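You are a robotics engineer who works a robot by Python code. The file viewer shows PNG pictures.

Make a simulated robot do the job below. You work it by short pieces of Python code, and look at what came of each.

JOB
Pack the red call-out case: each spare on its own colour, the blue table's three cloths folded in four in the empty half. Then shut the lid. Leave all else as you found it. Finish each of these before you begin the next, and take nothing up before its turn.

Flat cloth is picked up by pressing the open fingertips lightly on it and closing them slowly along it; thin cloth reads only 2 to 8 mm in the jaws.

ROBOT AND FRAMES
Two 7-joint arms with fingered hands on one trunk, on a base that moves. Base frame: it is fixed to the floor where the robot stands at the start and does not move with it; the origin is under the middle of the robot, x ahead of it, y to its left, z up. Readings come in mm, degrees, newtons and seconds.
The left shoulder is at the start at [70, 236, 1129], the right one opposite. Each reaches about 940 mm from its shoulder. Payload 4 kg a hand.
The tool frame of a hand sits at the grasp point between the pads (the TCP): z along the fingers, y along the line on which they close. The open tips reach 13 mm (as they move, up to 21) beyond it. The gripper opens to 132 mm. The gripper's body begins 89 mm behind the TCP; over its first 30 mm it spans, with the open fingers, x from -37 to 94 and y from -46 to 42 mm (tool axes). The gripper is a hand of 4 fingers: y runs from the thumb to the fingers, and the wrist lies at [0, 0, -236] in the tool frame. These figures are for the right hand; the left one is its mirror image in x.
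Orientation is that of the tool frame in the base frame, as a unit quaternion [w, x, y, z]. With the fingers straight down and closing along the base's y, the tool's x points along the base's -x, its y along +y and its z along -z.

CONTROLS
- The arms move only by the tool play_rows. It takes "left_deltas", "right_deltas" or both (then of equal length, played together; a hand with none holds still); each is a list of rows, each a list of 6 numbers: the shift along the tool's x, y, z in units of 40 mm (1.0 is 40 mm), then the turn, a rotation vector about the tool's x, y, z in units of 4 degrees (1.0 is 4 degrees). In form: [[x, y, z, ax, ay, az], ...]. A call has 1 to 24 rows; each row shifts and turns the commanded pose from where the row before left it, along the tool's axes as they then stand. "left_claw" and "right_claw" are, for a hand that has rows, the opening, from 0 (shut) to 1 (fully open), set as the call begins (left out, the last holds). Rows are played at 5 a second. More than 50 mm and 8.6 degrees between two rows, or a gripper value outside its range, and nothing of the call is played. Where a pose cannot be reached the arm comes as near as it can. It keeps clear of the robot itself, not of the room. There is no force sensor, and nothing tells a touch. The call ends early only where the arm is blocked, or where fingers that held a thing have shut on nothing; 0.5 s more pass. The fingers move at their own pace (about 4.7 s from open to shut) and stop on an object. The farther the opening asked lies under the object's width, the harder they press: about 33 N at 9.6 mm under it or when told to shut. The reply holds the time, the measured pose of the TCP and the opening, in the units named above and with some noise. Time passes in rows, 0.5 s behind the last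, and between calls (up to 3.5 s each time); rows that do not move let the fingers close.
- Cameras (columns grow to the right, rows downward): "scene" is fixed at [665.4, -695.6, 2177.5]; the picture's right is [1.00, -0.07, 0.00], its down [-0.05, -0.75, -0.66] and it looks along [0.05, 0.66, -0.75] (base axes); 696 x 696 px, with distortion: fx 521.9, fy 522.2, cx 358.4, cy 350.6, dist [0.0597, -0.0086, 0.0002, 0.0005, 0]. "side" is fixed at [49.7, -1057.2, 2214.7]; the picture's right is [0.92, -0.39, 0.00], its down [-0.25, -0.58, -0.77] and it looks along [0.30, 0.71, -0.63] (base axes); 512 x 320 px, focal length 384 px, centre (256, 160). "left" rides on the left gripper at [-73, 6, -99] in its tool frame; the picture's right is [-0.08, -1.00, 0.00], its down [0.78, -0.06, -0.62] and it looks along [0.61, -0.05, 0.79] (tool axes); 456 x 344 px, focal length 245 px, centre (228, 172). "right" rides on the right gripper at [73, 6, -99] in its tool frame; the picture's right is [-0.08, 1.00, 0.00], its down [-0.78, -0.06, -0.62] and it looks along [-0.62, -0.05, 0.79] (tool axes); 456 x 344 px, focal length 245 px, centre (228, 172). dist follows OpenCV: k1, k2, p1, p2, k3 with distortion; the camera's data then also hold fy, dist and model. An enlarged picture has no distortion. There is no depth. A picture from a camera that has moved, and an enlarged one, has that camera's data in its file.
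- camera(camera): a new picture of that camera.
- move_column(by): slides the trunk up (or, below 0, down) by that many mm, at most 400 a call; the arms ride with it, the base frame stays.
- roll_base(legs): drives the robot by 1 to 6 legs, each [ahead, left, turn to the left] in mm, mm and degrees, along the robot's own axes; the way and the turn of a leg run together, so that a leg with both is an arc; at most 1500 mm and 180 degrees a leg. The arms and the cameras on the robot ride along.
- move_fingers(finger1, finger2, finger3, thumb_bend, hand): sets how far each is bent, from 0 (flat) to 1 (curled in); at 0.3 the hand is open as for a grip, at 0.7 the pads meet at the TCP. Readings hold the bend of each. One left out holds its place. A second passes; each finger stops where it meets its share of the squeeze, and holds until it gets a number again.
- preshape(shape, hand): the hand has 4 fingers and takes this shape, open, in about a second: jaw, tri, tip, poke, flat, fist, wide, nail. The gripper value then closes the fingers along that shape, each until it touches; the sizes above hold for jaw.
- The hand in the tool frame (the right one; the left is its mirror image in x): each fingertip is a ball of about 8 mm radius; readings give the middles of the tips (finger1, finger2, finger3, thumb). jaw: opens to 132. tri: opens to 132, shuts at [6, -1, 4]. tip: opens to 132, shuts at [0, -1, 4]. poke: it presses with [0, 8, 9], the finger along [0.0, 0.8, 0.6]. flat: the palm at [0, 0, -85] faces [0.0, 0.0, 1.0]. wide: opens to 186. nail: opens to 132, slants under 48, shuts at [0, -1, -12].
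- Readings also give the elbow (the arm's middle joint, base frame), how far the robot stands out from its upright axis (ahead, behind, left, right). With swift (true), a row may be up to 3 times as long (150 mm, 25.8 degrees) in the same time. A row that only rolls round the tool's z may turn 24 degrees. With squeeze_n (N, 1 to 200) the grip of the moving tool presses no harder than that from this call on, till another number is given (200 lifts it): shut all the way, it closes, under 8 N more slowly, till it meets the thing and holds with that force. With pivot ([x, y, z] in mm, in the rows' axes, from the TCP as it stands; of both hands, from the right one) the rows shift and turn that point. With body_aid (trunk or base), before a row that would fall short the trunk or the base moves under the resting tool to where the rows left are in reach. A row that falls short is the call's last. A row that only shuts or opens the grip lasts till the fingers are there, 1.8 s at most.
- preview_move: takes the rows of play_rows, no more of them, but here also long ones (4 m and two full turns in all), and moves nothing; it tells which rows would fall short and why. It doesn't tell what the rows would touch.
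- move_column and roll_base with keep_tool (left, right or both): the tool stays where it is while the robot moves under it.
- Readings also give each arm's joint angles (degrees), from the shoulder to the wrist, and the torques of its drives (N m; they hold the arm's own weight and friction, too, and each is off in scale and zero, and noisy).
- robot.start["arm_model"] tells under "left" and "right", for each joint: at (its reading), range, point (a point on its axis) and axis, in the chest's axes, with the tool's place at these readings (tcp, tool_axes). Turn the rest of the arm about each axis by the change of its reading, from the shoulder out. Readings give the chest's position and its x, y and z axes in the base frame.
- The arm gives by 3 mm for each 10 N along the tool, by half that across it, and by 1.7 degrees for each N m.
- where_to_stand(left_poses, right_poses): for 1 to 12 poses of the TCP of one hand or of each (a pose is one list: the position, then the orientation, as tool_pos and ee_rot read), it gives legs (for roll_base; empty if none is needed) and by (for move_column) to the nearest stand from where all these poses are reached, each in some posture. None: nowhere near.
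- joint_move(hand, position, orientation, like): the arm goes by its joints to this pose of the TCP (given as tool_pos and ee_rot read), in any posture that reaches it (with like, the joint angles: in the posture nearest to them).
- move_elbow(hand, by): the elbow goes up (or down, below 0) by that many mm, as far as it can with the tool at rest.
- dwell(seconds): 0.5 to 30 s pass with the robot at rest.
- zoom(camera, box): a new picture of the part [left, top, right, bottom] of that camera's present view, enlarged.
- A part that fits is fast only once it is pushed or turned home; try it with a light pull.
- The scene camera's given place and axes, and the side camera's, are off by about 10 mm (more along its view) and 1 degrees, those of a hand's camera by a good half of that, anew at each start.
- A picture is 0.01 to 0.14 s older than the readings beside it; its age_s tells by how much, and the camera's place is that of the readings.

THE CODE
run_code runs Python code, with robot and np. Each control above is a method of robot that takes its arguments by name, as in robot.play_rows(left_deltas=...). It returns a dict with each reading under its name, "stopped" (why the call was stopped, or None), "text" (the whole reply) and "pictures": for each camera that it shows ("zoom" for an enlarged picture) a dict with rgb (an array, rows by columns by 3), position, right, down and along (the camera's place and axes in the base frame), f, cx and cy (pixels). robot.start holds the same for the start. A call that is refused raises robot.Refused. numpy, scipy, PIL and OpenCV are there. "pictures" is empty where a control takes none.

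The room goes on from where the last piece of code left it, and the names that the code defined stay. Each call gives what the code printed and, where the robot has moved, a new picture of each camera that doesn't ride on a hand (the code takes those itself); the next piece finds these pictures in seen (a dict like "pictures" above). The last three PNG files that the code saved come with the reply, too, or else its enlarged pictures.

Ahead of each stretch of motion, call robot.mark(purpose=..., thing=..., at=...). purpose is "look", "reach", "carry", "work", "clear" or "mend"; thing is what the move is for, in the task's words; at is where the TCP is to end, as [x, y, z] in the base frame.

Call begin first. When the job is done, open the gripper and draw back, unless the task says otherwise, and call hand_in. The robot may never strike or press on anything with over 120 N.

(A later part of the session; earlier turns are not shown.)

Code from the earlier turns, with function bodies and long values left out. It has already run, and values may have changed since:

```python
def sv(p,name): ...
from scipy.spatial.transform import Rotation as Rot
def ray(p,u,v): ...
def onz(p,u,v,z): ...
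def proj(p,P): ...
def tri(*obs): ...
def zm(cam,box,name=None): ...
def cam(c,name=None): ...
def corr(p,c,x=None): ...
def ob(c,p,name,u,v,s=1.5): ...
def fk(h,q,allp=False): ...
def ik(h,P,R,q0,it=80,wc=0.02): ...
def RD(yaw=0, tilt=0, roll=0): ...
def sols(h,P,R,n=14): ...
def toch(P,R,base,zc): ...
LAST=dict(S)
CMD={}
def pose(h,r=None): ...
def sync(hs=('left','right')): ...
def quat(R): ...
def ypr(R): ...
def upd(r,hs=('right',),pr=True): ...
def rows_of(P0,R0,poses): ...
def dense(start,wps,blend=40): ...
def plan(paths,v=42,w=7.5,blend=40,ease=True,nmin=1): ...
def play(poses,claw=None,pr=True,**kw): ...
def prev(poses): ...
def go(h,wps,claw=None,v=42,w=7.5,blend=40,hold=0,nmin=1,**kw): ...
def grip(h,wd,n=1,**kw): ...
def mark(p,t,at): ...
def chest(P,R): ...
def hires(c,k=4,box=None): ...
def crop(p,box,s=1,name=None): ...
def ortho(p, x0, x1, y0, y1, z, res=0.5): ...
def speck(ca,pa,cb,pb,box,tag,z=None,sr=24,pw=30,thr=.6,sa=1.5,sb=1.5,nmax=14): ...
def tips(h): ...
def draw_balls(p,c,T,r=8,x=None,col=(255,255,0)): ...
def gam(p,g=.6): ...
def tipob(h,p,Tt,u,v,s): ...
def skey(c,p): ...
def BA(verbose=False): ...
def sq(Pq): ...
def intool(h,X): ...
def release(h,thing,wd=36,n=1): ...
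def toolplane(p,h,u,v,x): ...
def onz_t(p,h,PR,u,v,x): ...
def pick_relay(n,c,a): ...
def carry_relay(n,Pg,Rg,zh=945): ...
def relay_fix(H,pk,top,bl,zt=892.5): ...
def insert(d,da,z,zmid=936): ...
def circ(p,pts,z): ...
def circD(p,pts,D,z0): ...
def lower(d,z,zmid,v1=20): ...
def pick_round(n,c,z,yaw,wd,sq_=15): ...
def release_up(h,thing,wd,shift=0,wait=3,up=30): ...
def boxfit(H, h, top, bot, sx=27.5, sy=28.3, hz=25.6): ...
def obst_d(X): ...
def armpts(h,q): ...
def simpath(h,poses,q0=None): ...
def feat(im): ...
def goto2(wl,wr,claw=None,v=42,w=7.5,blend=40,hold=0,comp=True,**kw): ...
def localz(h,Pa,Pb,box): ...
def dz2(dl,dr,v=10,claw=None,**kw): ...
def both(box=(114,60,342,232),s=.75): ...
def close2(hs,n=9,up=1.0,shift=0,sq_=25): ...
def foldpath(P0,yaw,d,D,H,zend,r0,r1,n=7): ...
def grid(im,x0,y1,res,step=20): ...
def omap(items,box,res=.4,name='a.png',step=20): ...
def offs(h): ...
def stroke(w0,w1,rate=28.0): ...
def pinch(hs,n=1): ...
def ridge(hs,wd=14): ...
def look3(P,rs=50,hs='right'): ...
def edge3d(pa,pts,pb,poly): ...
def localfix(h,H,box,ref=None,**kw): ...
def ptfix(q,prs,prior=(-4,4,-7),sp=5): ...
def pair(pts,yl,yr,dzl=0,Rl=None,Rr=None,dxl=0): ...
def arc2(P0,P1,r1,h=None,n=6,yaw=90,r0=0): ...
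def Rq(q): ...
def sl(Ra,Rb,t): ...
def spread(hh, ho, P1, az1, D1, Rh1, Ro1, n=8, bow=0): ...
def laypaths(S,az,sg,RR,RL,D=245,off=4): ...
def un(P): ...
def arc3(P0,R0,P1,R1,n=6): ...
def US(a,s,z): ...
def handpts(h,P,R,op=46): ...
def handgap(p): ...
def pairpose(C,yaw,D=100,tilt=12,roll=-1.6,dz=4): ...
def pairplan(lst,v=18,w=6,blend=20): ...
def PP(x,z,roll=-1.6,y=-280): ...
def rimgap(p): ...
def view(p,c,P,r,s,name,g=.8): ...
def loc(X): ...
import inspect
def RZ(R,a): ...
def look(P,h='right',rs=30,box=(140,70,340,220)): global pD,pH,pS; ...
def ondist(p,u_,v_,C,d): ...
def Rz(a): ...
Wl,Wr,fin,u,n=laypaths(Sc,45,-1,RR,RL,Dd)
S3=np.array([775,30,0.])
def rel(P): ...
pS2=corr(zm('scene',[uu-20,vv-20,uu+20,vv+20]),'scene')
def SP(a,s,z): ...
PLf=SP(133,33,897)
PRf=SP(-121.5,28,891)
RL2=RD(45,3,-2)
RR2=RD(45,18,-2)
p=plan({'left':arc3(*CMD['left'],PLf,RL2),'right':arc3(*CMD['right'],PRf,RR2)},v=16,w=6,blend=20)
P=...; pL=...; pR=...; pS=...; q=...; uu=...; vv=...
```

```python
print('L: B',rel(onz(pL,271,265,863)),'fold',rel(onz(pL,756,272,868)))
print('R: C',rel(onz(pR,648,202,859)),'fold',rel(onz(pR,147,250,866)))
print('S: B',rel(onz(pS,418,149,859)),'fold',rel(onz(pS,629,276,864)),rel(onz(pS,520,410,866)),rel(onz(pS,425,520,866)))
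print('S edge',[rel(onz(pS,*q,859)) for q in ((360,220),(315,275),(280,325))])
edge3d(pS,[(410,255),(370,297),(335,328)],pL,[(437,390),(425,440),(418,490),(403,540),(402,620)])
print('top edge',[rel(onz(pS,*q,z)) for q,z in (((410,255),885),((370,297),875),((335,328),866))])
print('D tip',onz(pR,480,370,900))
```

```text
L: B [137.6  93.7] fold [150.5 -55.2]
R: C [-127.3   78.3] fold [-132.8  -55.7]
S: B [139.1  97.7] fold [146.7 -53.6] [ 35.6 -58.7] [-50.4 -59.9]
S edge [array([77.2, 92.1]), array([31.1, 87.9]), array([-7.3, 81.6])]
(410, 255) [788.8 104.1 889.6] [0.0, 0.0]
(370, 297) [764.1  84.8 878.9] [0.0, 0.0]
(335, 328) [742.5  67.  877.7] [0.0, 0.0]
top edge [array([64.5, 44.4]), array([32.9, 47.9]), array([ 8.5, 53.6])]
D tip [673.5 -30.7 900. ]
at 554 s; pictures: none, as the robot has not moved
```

```python
mark('work','pink cloth',list(SP(-121.5,34,890).round()))
play(plan({'left':[(SP(131,43,895),RL2)],'right':[(SP(-121.5,34,890),RR2)]},v=6))
mark('clear','pink cloth',list(SP(0,-35,960).round()))
sq=[(2,-3),(4,-6),(5,-7),(7,-7),(12,-7),(20,-6),(28,-3),(34,6),(36,22),(36,45)]
p={h:[(CMD[h][0]+US(0,s,z),CMD[h][1]) for s,z in sq] for h in ('left','right')}
keep=dict(CMD)
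for h in p: CMD[h]=p[h][-1]
Lq,Rq_=pairpose(SP(4,22,960),135,D=130)
p2=plan({'left':[(SP(100,85,962),sl(RL2,Lq[1],.35)),Lq],'right':[(SP(-95,25,958),sl(RR2,Rq_[1],.35)),Rq_]},v=22,w=7.5,blend=25)
CMD.update(keep)
p={h:p[h]+p2[h] for h in p};print(len(p['left']),prev(p)[:300]);print(handgap(p))
for h in p: print(simpath(h,p[h])[-1])
```

```text
left [837.  152.8 892.6] ypr [44.9  2.5 -1.9] w 0.0 q [96, 43, -126, 90, -61, 2, -89] t 555.4
right [665.3 -32.2 890.4] ypr [44.8 18.1 -2.3] w 0.0 q [92, -10, -121, 104, -49, -21, 65] t 555.4
  off by left [-0.2 -0.2 -2.4]
24 every row is in reach
left fingertips at the last pose, as now bent (base frame): [[645.0, 55.0, 958.0], [711.0, 87.0, 956.0], [677.0, 23.0, 966.0], [722.0, 99.0, 957.0]]
right fingertips at the last pose, as now bent (base frame): [[769.0, -69.0, 953.0], [803.0, -1.0, 953.0], [737.0, -37.0, 963.0],
[160, 160, 160, 160, 160, 160, 160, 160, 160, 160, 154, 143, 134, 124, 113, 100, 85, 71, 60, 51, 46, 47, 52, 56]
(array([  86. ,   69. , -100.1,  126.4,  -67.6,  -10.1,    9.5]), np.float64(7.271413085064846e-14), np.float64(16.443503943840824))
(array([  93.5,  -22.2, -119.2,   47.5,  -63.4,   33.8,  -59.6]), np.float64(6.398827830104818e-13), np.float64(0.7869686297753589))
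at 555 s; pictures: scene, side
```

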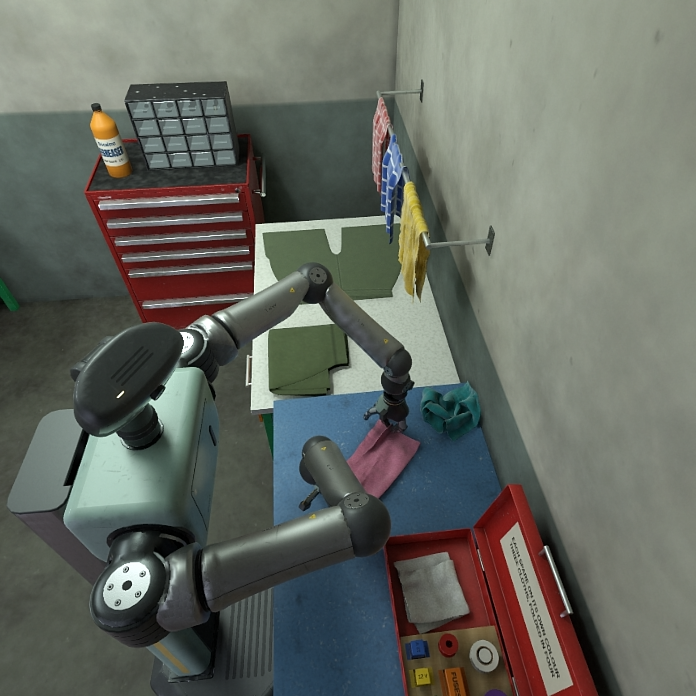

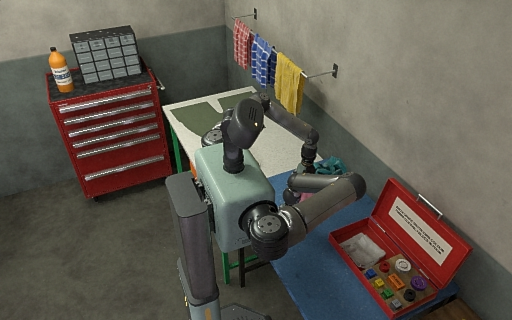

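```python
play({h:p[h][:10] for h in p},{'left':46,'right':46})
P=np.array([750,55,870.])
q=corr(cam('scene'),'scene');uu,vv=proj(q,P);pS=corr(zm('scene',[uu-70,vv-70,uu+70,vv+70]),'scene');sv(gam(pS,.9),'a.png')
pR=crop(gam(corr(cam('right'),'right'),1),[0,0,456,344],2,'b.png')
pL=crop(gam(corr(cam('left'),'left'),1),[0,0,456,344],2,'c.png')
```

```text
left [811.  178.7 937.8] ypr [44.9  2.6 -2. ] w 45.5 q [100, 52, -122, 98, -68, 0, -90] t 557.8
right [639.7  -7.3 935.2] ypr [44.8 18.1 -2.3] w 46.4 q [93, -12, -112, 107, -60, -20, 70] t 557.8
  off by left [-0.8  0.2 -2.2]
at 558 s; pictures: scene, side, a.png, b.png, c.png
```

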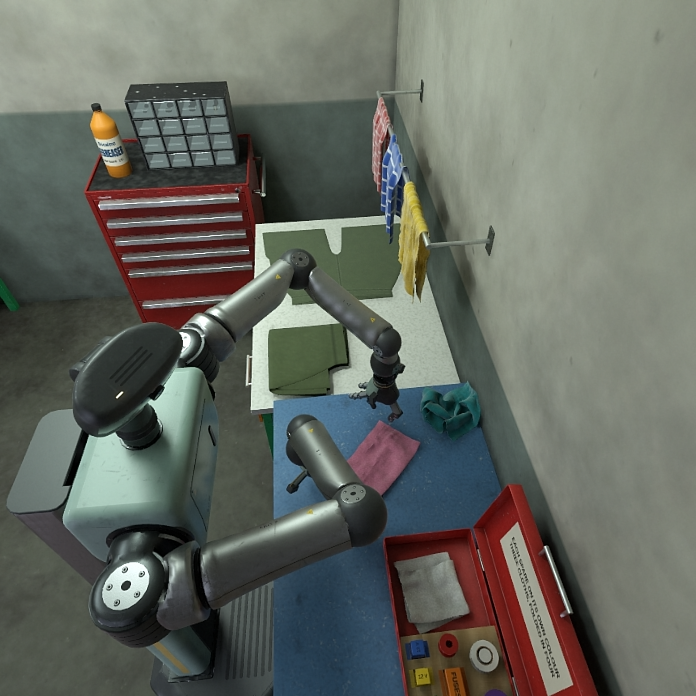

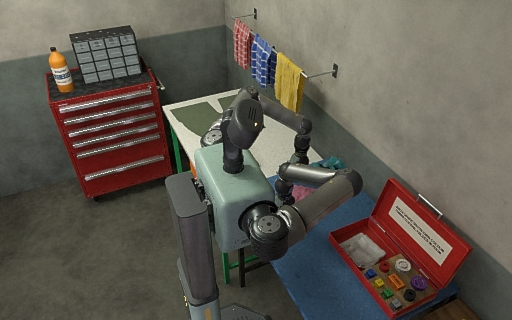

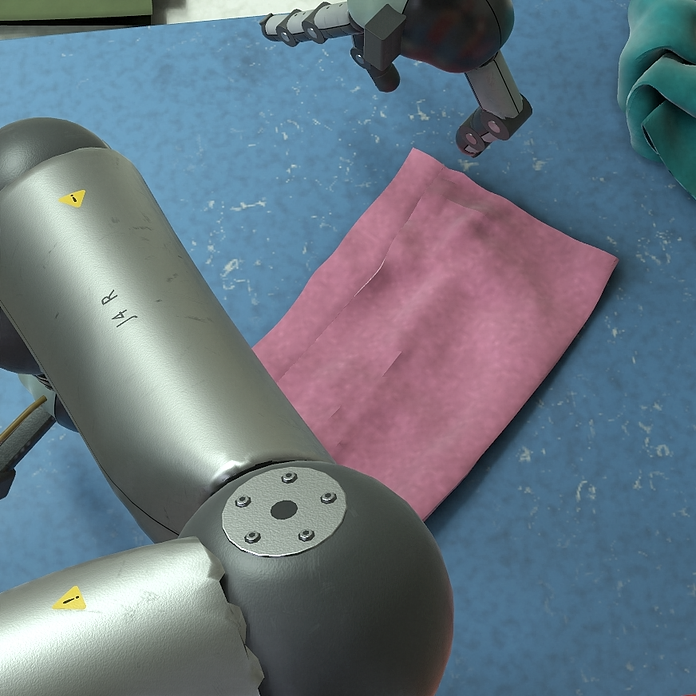

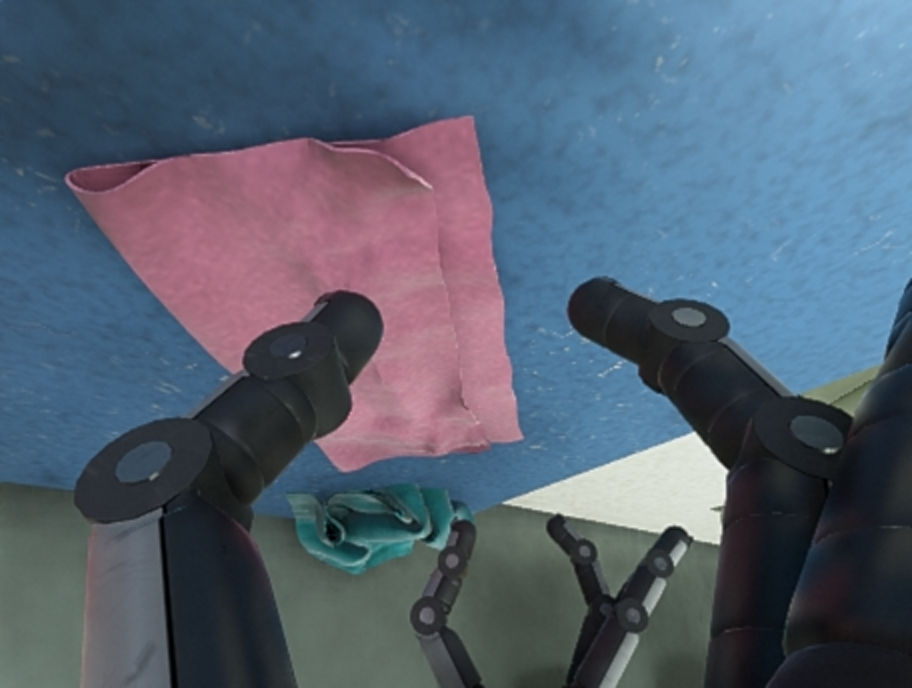

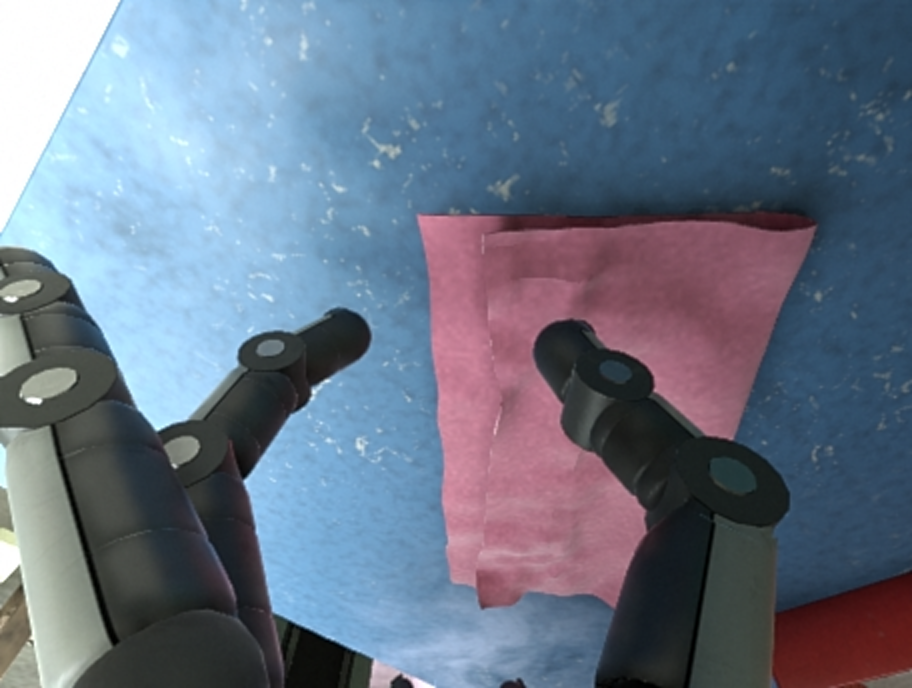

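```python
for nm,q,z in (('B',(417,214),863),('A',(483,235),866),('fold L',(816,228),869),('edge',(438,400),863),('edge',(443,480),863),('top',(490,460),866),('top',(485,510),866),('C',(451,582),863),('D',(483,608),880)): print('L',nm,rel(onz(pL,*q,z)))
for nm,q,z in (('C',(472,117),859),('D',(432,188),875),('side',(310,140),862),('fold',(66,180),866),('edge',(497,280),859),('edge',(508,355),859),('top',(447,310),862),('top',(460,360),862),('B',(522,438),859),('fold mid',(200,340),866)): print('R',nm,rel(onz(pR,*q,z)))
for nm,q,z in (('B',(415,148),859),('foldL',(619,260),864),('fold',(540,380),866),('fold',(480,460),866),('fold',(430,515),866),('edge',(315,272),859),('edge',(275,328),859),('top',(358,293),862),('top',(310,345),862)): print('S',nm,rel(onz(pS,*q,z)))
```

```text
L B [141.   98.1]
L A [135.7  71.9]
L fold L [149.6 -50. ]
L edge [45.9 85.9]
L edge [-14.5  80.4]
L top [ 8.4 55.9]
L top [-34.8  54.4]
L C [-121.6   69.6]
L D [-120.1   47.4]
R C [-130.    75.1]
R D [-116.7   60.4]
R side [-129.5   22.8]
R fold [-126.3  -58.7]
R edge [-49.7  83. ]
R edge [15.8 89.1]
R top [-34.5  58.6]
R top [12.  61.8]
R B [139.2 101.9]
R fold mid [-32.7 -62.4]
S B [138.5  99.6]
S foldL [151.7 -42.8]
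S fold [ 57.9 -55.9]
S fold [ -3.  -60.6]
S fold [-46.4 -60.2]
S edge [32.7 89.2]
S edge [-10.6  82.5]
S top [36.7 59.9]
S top [-7.4 58.8]
at 558 s; pictures: none, as the robot has not moved
```

```python
GL=SP(5,70,890);GR=SP(12,-42,888);yawp=138.5
RLm=RD(yawp,-12,-1.6);RRm=RD(yawp,12,-1.6)
p=plan({'left':[(SP(100,88,955),sl(RL2,RLm,.35)),(GL+US(8,12,45),sl(RL2,RLm,.9)),(GL,RLm)],'right':[(SP(-95,20,950),sl(RR2,RRm,.35)),(GR+US(-10,-10,45),sl(RR2,RRm,.9)),(GR,RRm)]},v=22,w=7.5,blend=25)
print(len(p['left']),prev(p)[:500]);print(handgap(p))
for h in p: print(simpath(h,p[h])[-1])
if prev(p).startswith('every'):
    mark('reach','pink cloth',list(GR.round()))
    play(p);print(tips('left'),tips('right'))
    pR=crop(gam(corr(cam('right'),'right'),1),[0,0,456,344],2,'b.png')
    pL=crop(gam(corr(cam('left'),'left'),1),[0,0,456,344],2,'c.png')
    for h in p: print(h,LAST[h+'_joint torques'],np.array(LAST[h+'_fingertips'])[:,2])
```

```text
15 right hand would fall short: row 14, 15 (row 14: joint 2 at its end (1 is at the shoulder); short by 20.0 mm and 4.0 degrees; no clear posture reaches the last pose from here; it does with the base 100.0 mm ahead and 0.0 to the left; it does with the tool turned by [11.0, -10.0, -3.0] degrees about the base axes; with body_aid the robot looks for a place from which the rows are in reach)
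left fingertips at the last pose, as now bent (base frame): [[644.0, 25.0, 897.0], [709.0, 59.0, 885.0], [678
[154, 144, 135, 126, 116, 102, 86, 72, 61, 54, 52, 54, 51, 42, 38]
(array([ 73.9,  63.6, -99.2, 118. , -59.5, -17.6,   6.8]), np.float64(5.639792866426652e-13), np.float64(24.4774215855698))
(array([  85.4,  -23. , -134.2,   35.8,  -53.5,   41.4,  -60.5]), np.float64(73.73006263554444), np.float64(0.0))
at 558 s; pictures: scene, side
```

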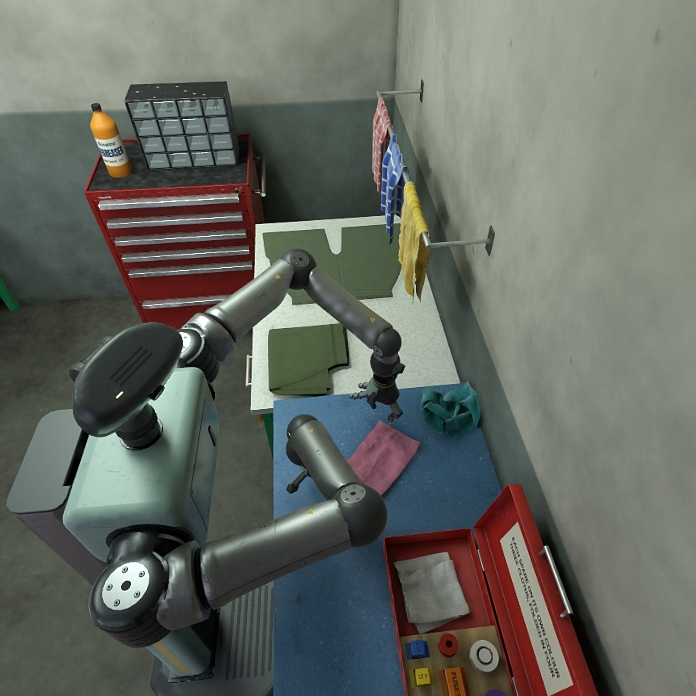

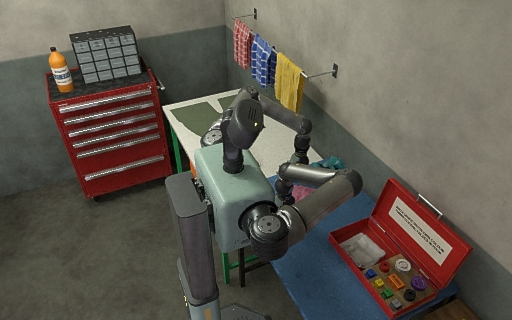

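```python
def pq(P,R): 
    x=Rot.from_matrix(R).as_quat();return [float(v) for v in P]+[float(x[3]),float(x[0]),float(x[1]),float(x[2])]
inn=[PP(718,1008),PP(765,1000,-8),PP(805,970,-20),PP(835,936,-27),PP(865,912,-25),PP(895,900,-15),PP(918,893,-5),PP(930,910,13)]
ps=[pairpose(**a) for a in inn]
Lp_=[(GL-[0,0,15],RLm),(GL+[0,0,140],RLm)]+[q[0] for q in ps];Rp_=[(GR-[0,0,17],RRm),(GR+[0,0,140],RRm)]+[q[1] for q in ps]
r=robot.where_to_stand(left_poses=[pq(*a) for a in Lp_],right_poses=[pq(*a) for a in Rp_]);print(r['text'][:400])
def dens(h,ps_):
    return plan({h:ps_},v=45,w=8)[h]
for dx,dy,dz in ((0,0,0),(0,0,-80),(0,0,-150),(0,60,0),(0,100,0),(0,60,-60),(0,100,-60),(0,140,0)):
    out=[]
    for h,ps_ in (('left',p['left']+Lp_),('right',p['right']+Rp_)):
        d=dens(h,ps_);res=simpath(h,[(P-[dx,dy,dz],R) for P,R in d]);out.append((round(max(e for q,e,m in res),1),round(min(m for q,e,m in res),1)))
    print(dx,dy,dz,out)
```

```text
legs: None
by: None
0 0 0 [(np.float64(0.0), np.float64(0.0)), (np.float64(66.1), np.float64(0.0))]
0 0 -80 [(np.float64(0.0), np.float64(5.6)), (np.float64(21.9), np.float64(0.0))]
0 0 -150 [(np.float64(0.0), np.float64(0.1)), (np.float64(2.7), np.float64(0.0))]
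0 60 0 [(np.float64(72.7), np.float64(0.0)), (np.float64(0.0), np.float64(8.0))]
0 100 0 [(np.float64(86.4), np.float64(0.0)), (np.float64(0.0), np.float64(5.3))]
0 60 -60 [(np.float64(20.6), np.float64(0.0)), (np.float64(0.0), np.float64(8.0))]
0 100 -60 [(np.float64(50.1), np.float64(0.0)), (np.float64(0.0), np.float64(6.0))]
0 140 0 [(np.float64(98.6), np.float64(0.0)), (np.float64(0.5), np.float64(0.0))]
at 558 s; pictures: scene, side
```

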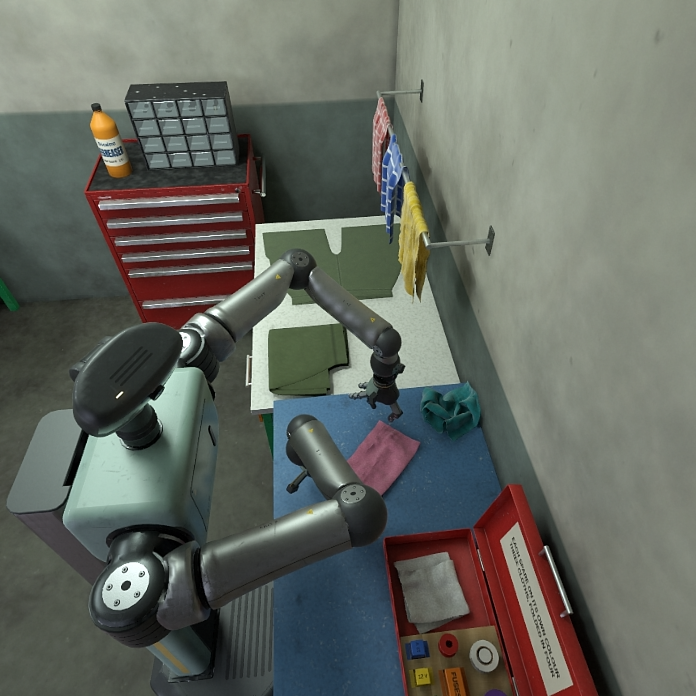

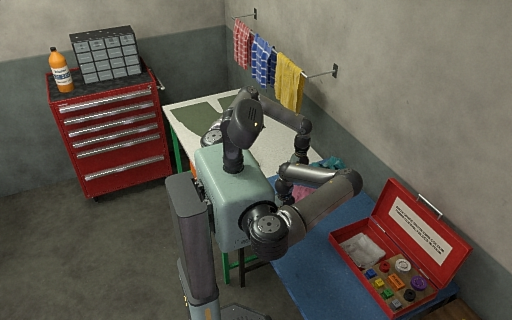

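```python
DL=dens('left',p['left']+Lp_);DR=dens('right',p['right']+Rp_)
for dx,dy,dz in ((0,30,-60),(0,30,-100),(0,20,-130),(30,30,-60),(30,20,-100),(40,40,-40),(40,0,-100),(60,30,0),(60,20,-50)):
    out=[]
    for h,d in (('left',DL),('right',DR)):
        res=simpath(h,[(P-[dx,dy,dz],R) for P,R in d]);i=int(np.argmin([m for q,e,m in res]));out.append((round(float(max(e for q,e,m in res)),1),round(float(res[i][2]),1),i,round(float(min(q[3] for q,e,m in res)))))
    print(dx,dy,dz,out,len(DL),len(DR))
print(LAST['stands out'])
```

```text
0 30 -60 [(0.0, 2.2, 26, 34), (0.0, 4.1, 12, 50)] 32 33
0 30 -100 [(0.0, 5.0, 26, 38), (0.0, 5.2, 12, 54)] 32 33
0 20 -130 [(0.0, 2.2, 0, 42), (0.0, 3.7, 12, 56)] 32 33
30 30 -60 [(0.0, 6.4, 15, 44), (0.0, 7.8, 12, 62)] 32 33
30 20 -100 [(0.0, 3.9, 0, 51), (0.0, 6.8, 12, 64)] 32 33
40 40 -40 [(0.0, 4.7, 15, 44), (0.0, 10.2, 26, 65)] 32 33
40 0 -100 [(0.0, 3.1, 0, 58), (0.0, 3.8, 12, 62)] 32 33
60 30 0 [(0.0, 2.6, 15, 48), (0.0, 8.9, 12, 64)] 32 33
60 20 -50 [(0.0, 0.6, 15, 57), (0.0, 8.3, 12, 67)] 32 33
[590.0, 290.0, 580.0, 300.0]
at 558 s; pictures: none, as the robot has not moved
```

```python
for dx,dy,dz in ((45,35,0),(50,30,0),(40,30,0),(45,22,0),(35,35,0)):
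    out=[]
    for h,d in (('left',DL),('right',DR)):
        res=simpath(h,[(P-[dx,dy,dz],R) for P,R in d]);out.append((round(float(max(e for q,e,m in res)),1),[int(m) for q,e,m in res][8:30:2],round(float(min(q[3] for q,e,m in res)))))
    print(dx,dy,dz,out)
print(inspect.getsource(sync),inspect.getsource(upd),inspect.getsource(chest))
```

```text
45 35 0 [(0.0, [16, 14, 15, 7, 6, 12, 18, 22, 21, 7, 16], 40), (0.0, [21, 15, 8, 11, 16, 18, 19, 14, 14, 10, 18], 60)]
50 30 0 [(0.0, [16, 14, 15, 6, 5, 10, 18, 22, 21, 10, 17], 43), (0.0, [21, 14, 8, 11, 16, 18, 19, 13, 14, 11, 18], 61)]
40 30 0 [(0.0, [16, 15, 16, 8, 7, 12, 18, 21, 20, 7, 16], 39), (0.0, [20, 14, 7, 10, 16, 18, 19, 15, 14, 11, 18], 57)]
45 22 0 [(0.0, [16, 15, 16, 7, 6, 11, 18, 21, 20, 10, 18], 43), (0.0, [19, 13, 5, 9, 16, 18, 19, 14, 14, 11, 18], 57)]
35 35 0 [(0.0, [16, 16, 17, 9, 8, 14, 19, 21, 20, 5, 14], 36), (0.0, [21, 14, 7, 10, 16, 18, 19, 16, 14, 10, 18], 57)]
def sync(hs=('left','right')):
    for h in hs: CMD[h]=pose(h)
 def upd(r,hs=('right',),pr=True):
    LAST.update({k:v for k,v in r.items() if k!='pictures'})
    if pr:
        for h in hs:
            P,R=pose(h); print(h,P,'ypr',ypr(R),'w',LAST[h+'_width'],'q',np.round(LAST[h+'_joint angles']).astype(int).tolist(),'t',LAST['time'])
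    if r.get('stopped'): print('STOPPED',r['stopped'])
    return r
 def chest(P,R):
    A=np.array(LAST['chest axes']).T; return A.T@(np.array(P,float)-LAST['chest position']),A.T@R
at 558 s; pictures: none, as the robot has not moved
```

```python
mark('reach','pink cloth',list(GR.round()))
r=robot.roll_base(legs=[[42,30,0]]);upd(r,('left','right'));sync();print(LAST['robot x, y, heading'],LAST['chest position'])
p=plan({'left':[(SP(110,80,955),sl(RL2,RLm,.35)),(GL+US(8,12,45),sl(RL2,RLm,.9)),(GL,RLm)],'right':[(SP(-65,15,950),sl(RR2,RRm,.35)),(GR+US(-10,-10,45),sl(RR2,RRm,.9)),(GR,RRm)]},v=22,w=7.5,blend=25)
t=prev(p);print(len(p['left']),t[:300]);print(handgap(p))
if t.startswith('every') and min(handgap(p))>20:
    play(p);print(tips('left'),tips('right'))
    pR=crop(gam(corr(cam('right'),'right'),1),[0,0,456,344],2,'b.png')
    pL=crop(gam(corr(cam('left'),'left'),1),[0,0,456,344],2,'c.png')
    for h in p: print(h,LAST[h+'_joint torques'],np.array(LAST[h+'_fingertips'])[:,2])
```

```text
left [854.7 209.5 936.2] ypr [44.9  2.4 -2.1] w 45.5 q [100, 52, -122, 98, -68, 0, -90] t 559.3
right [683.   24.1 933.7] ypr [44.8 18.  -2.3] w 46.4 q [93, -12, -112, 107, -60, -20, 70] t 559.3
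[334.1, -151.1, -0.1] [340.9, -146.2, 1342.2]
15 every row is in reach
left fingertips at the last pose, as now bent (base frame): [[643.0, 24.0, 898.0], [708.0, 58.0, 887.0], [678.0, -4.0, 906.0], [751.0, 106.0, 886.0]]
right fingertips at the last pose, as now bent (base frame): [[764.0, -84.0, 897.0], [791.0, -15.0, 885.0], [730.0, -55.0, 908.0
[153, 138, 124, 111, 97, 85, 72, 61, 53, 50, 50, 52, 51, 42, 38]
left [727.3  81.9 890.8] ypr [138.4 -12.   -1.5] w 45.5 q [84, 61, -115, 127, -54, -22, 16] t 563.0
right [811.7   7.7 888.6] ypr [138.5  12.   -1.5] w 46.4 q [91, -18, -126, 62, -51, 27, -52] t 563.0
  off by left [-1.7 -1.1  0.8]
[[643.1  23.6 898. ]
 [707.2  58.4 887. ]
 [675.6  -6.5 909.9]
 [749.1 105.2 885.9]] [[763.  -84.1 896.5]
 [790.3 -14.9 884.4]
 [729.  -56.1 907.4]
 [833.5  33.  883.9]]
left [12.37, 1.27, 5.22, 2.2, 0.54, 0.04, -0.16] [ -9.5   4.6 -11.9   4.1]
right [23.16, 0.1, 6.96, -1.95, 0.27, 0.15, 0.09] [-10.2   5.1 -11.7   3.8]
at 563 s; pictures: scene, side, b.png, c.png
```

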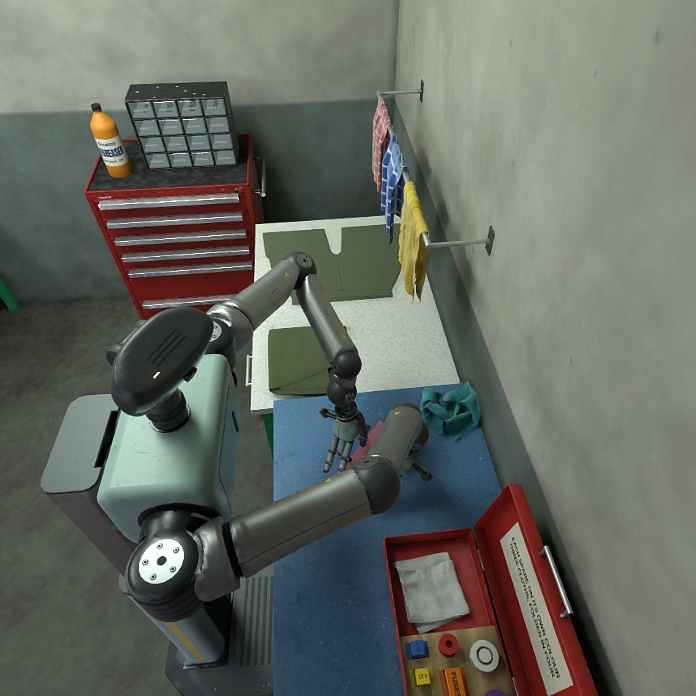

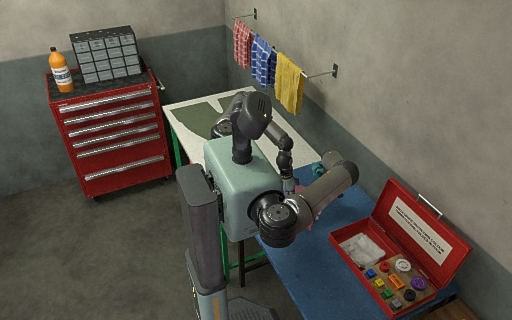

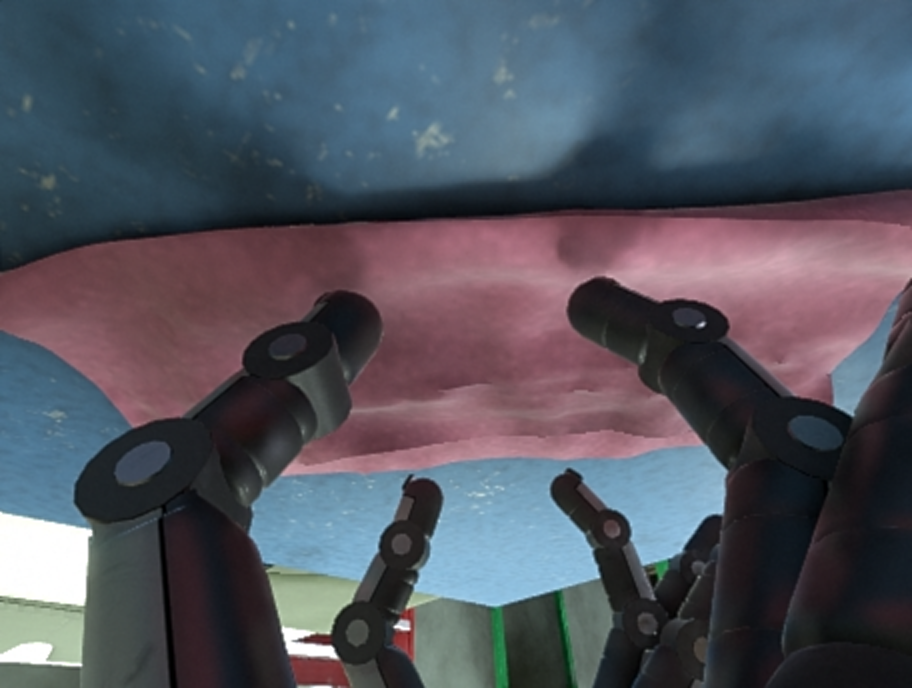

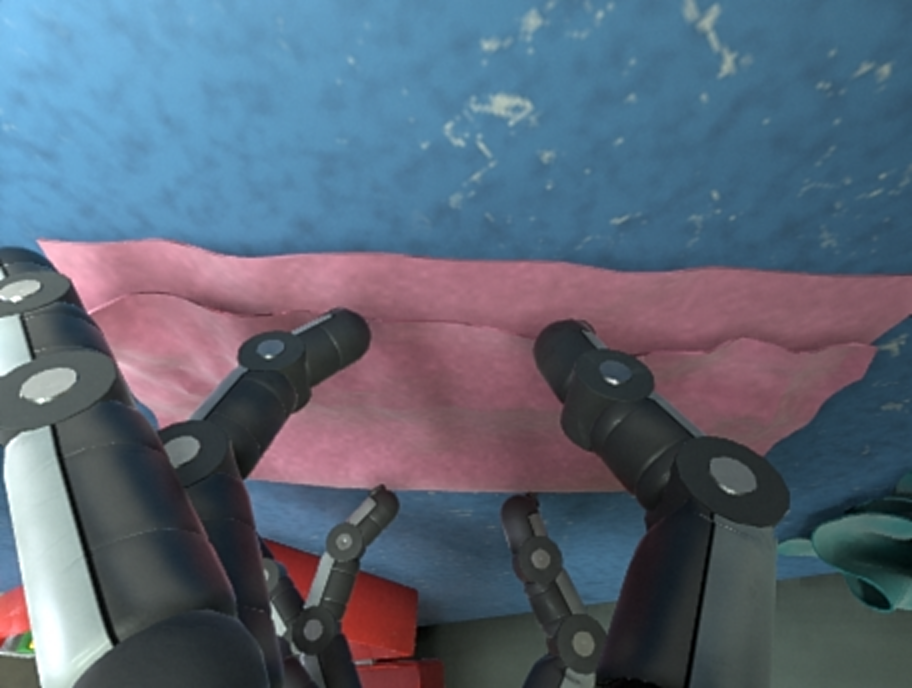

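```python
print('left tips',[rel(t) for t in tips('left')[[1,3]]],'right tips',[rel(t) for t in tips('right')[[1,3]]])
for nm,q,z in (('C',(37,239),863),('edge',(330,253),863),('edge',(450,260),863),('edge',(580,265),863),('top',(380,320),866),('top',(500,328),866),('A',(877,346),866),('Bside',(912,275),863)): print('L',nm,rel(onz(pL,*q,z)))
for nm,q,z in (('fold',(330,223),866),('fold',(470,217),866),('fold',(600,210),866)): print('R',nm,rel(onz(pR,*q,z)))
```

```text
left tips [array([-27.8,  68. ]), array([34.8, 71.5])] right tips [array([-20.9, -42.5]), array([ 43.5, -39.2])]
L C [-123.6   68.5]
L edge [-35.6  76.7]
L edge [ 0.1 79.6]
L edge [38.5 83.6]
L top [-20.4  52.9]
L top [19.6 55.6]
L A [143.5  67.5]
L Bside [133.7  94.7]
R fold [ 44.6 -55.8]
R fold [  9.2 -56.4]
R fold [-23.5 -57.3]
at 563 s; pictures: none, as the robot has not moved
```

```python
GL=SP(9,68,879);GR=SP(12,-40,874)
play(plan({'left':[(GL,RLm)],'right':[(GR,RRm)]},v=7),pr=False)
for h in ('left','right'): print(h,'err',pose(h)[0]-CMD[h][0],LAST[h+'_joint torques'],np.array(LAST[h+'_fingertips'])[:,2])
pR=crop(gam(corr(zm('right',[120,100,340,266]),'right'),1),[0,0,456,344],2,'b.png')
pL=crop(gam(corr(zm('left',[120,100,340,266]),'left'),1),[0,0,456,344],2,'c.png')
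```

```text
left err [-1.9 -1.   0.7] [12.36, 0.94, 5.32, 1.9, 0.51, 0.06, -0.19] [ -9.5   4.6 -11.9   4.1]
right err [-1.  -0.4  0.6] [22.93, 0.18, 7.26, -1.47, 0.3, 0.2, 0.11] [-10.2   5.1 -11.7   3.8]
at 564 s; pictures: scene, side, b.png, c.png
```

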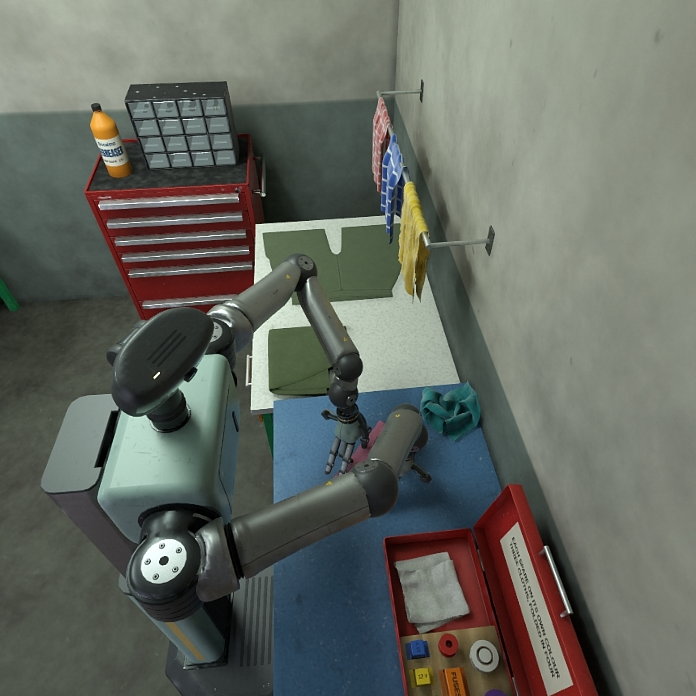

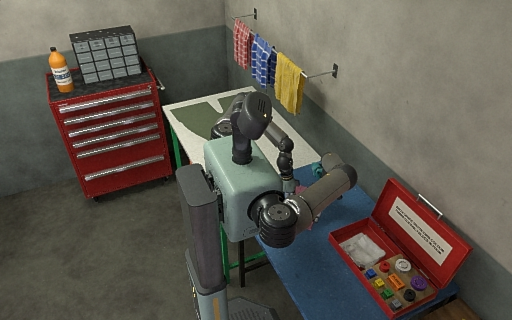

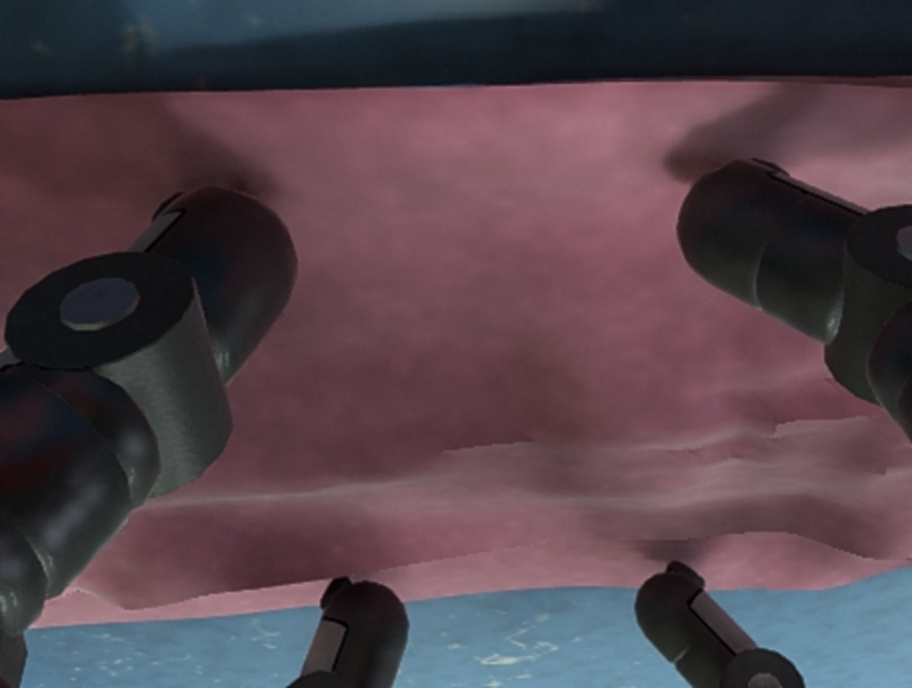

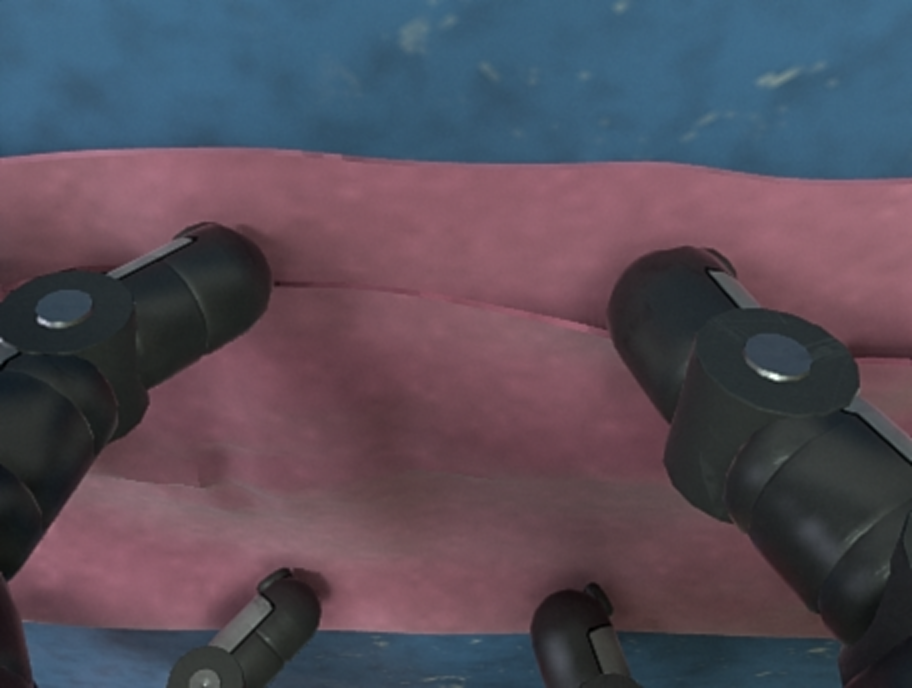

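```python
dz2(-4.5,-3.5,v=3)
```

```text
left cmd [733.3  84.4 874.5] err [-1.9 -0.9  2.9] tq [10.8, 0.6, 3.95, 1.34, 0.38, 0.21, -0.2] tips z [ -9.5   4.6 -11.9   3.8]
right cmd [811.8  10.2 870.5] err [-0.7 -0.3  2.4] tq [19.77, 0.12, 6.26, -0.87, 0.19, 0.3, 0.06] tips z [-10.2   5.1 -11.7   3.6]
at 565 s; pictures: scene, side
```

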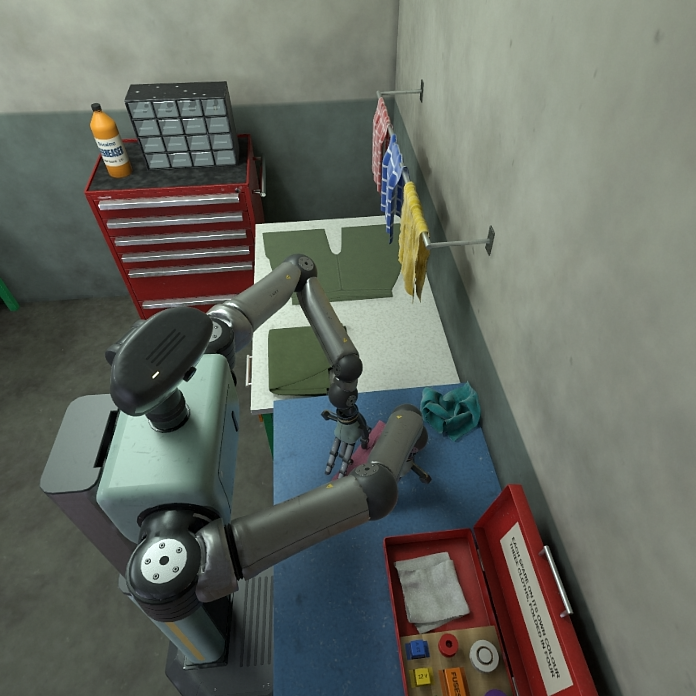

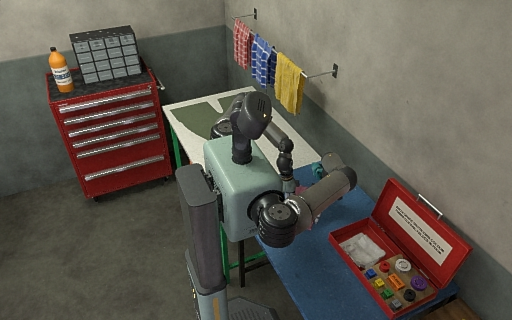

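```python
play({'left':[(CMD['left'][0]+[0,0,-.4],RLm)]*7,'right':[(CMD['right'][0]+[0,0,-.7],RRm)]*7},{'left':14,'right':14},pr=False,squeeze_n=12)
for h in ('left','right'): print(h,'err',pose(h)[0]-CMD[h][0],LAST[h+'_width'],np.array(LAST[h+'_fingertips'])[[1,3]])
pR=crop(gam(corr(zm('right',[120,80,340,246]),'right'),.8),[0,0,456,344],2,'b.png')
pL=crop(gam(corr(zm('left',[120,100,340,266]),'left'),.8),[0,0,456,344],2,'c.png')
```

```text
left err [-2.2 -1.   2.1] 10.1 [[ -0.7   9.8   4.6]
 [  0.6 -13.4   1.9]]
right err [-1.3 -0.7  2.2] 10.1 [[ -1.1  10.6   3.7]
 [ -0.8 -12.9   1.9]]
at 568 s; pictures: scene, side, b.png, c.png
```

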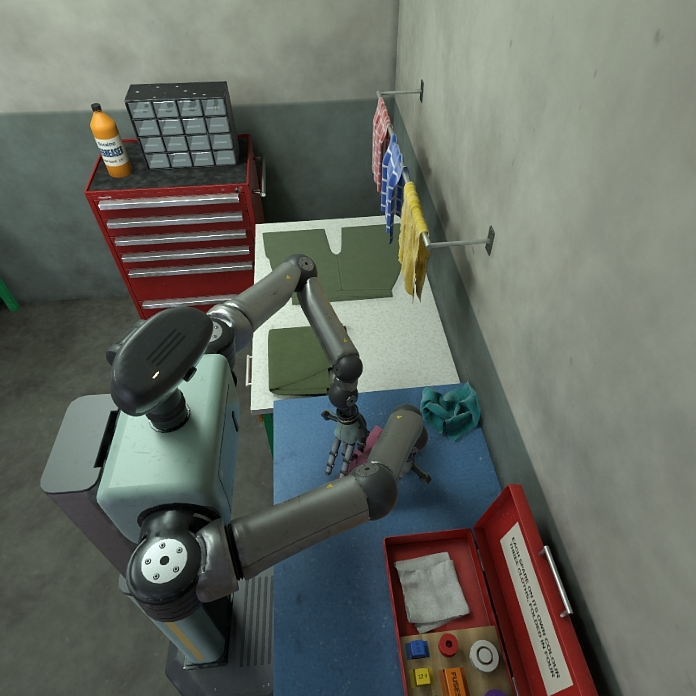

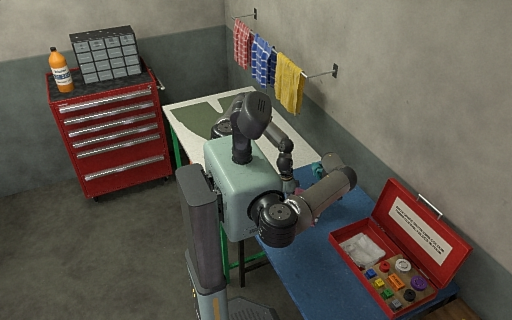

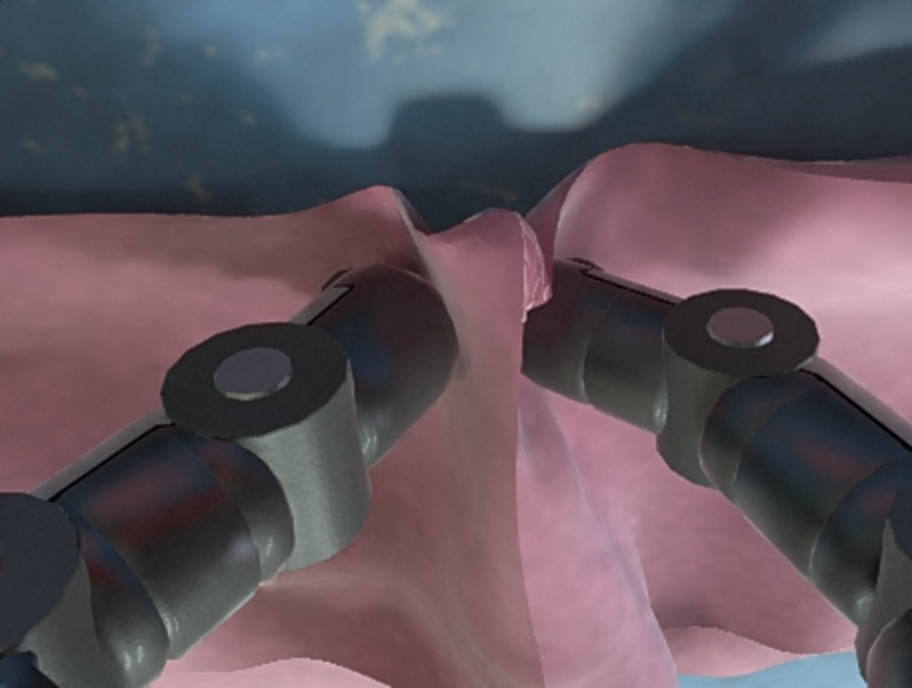

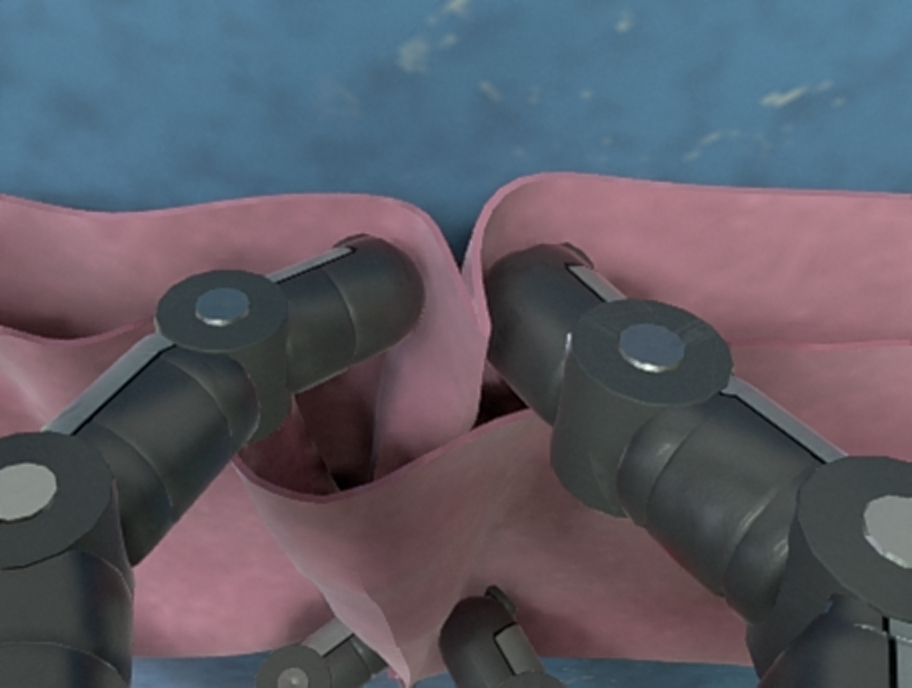

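```python
play({h:[CMD[h]]*3 for h in ('left','right')},{'left':0,'right':0},squeeze_n=12)
mark('carry','pink cloth',[718,-333,1008])
Cc=(CMD['left'][0]+CMD['right'][0])/2
p=pairplan([dict(C=(Cc[0],Cc[1],900),yaw=136.6,D=107),dict(C=(Cc[0]-3,Cc[1]-3,960),yaw=136,D=107),dict(C=(Cc[0]-15,Cc[1]-25,1015),yaw=131,D=107)],v=16)
t=prev(p);print(len(p['left']),t[:200])
if t.startswith('every'):
    play(p);print(tips('left')[[1,3]],tips('right')[[1,3]])
    pR=crop(gam(corr(cam('right'),'right'),.9),[0,0,456,344],2,'b.png')
    pL=crop(gam(corr(cam('left'),'left'),.9),[0,0,456,344],2,'c.png')
```

```text
left [731.3  83.6 876.1] ypr [138.4 -12.   -1.3] w 7.3 q [82, 61, -116, 125, -52, -23, 14] t 569.3
right [810.7   9.6 871.8] ypr [138.7  12.   -1.3] w 6.6 q [86, -18, -122, 57, -56, 24, -58] t 569.3
  off by left [-2.  -0.8  2. ]
  off by right [-1.1 -0.6  2. ]
11 every row is in reach
left fingertips at the last pose, as now bent (base frame): [[643.0, 24.0, 1016.0], [716.0, 57.0, 1017.0], [672.0, -10.0, 1026.0], [730.0, 69.0, 1018.0]]
right fingertips at the 
left [ 721.1   61.1 1020.3] ypr [131.1 -12.2  -1.5] w 6.8 q [101, 62, -106, 139, -71, -6, 26] t 571.9
right [ 791.1  -19.  1016.5] ypr [131.1  12.   -1.8] w 6.4 q [100, -4, -106, 82, -66, 22, -43] t 571.9
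  off by left [-1.3 -1.6  1.3]
  off by right [-1.5 -0.9  1.5]
[[ 716.6   55.9 1017.1]
 [ 730.5   69.  1016.7]] [[ 784.9  -23.7 1012.6]
 [ 798.1  -11.6 1014.3]]
at 572 s; pictures: scene, side, b.png, c.png
```

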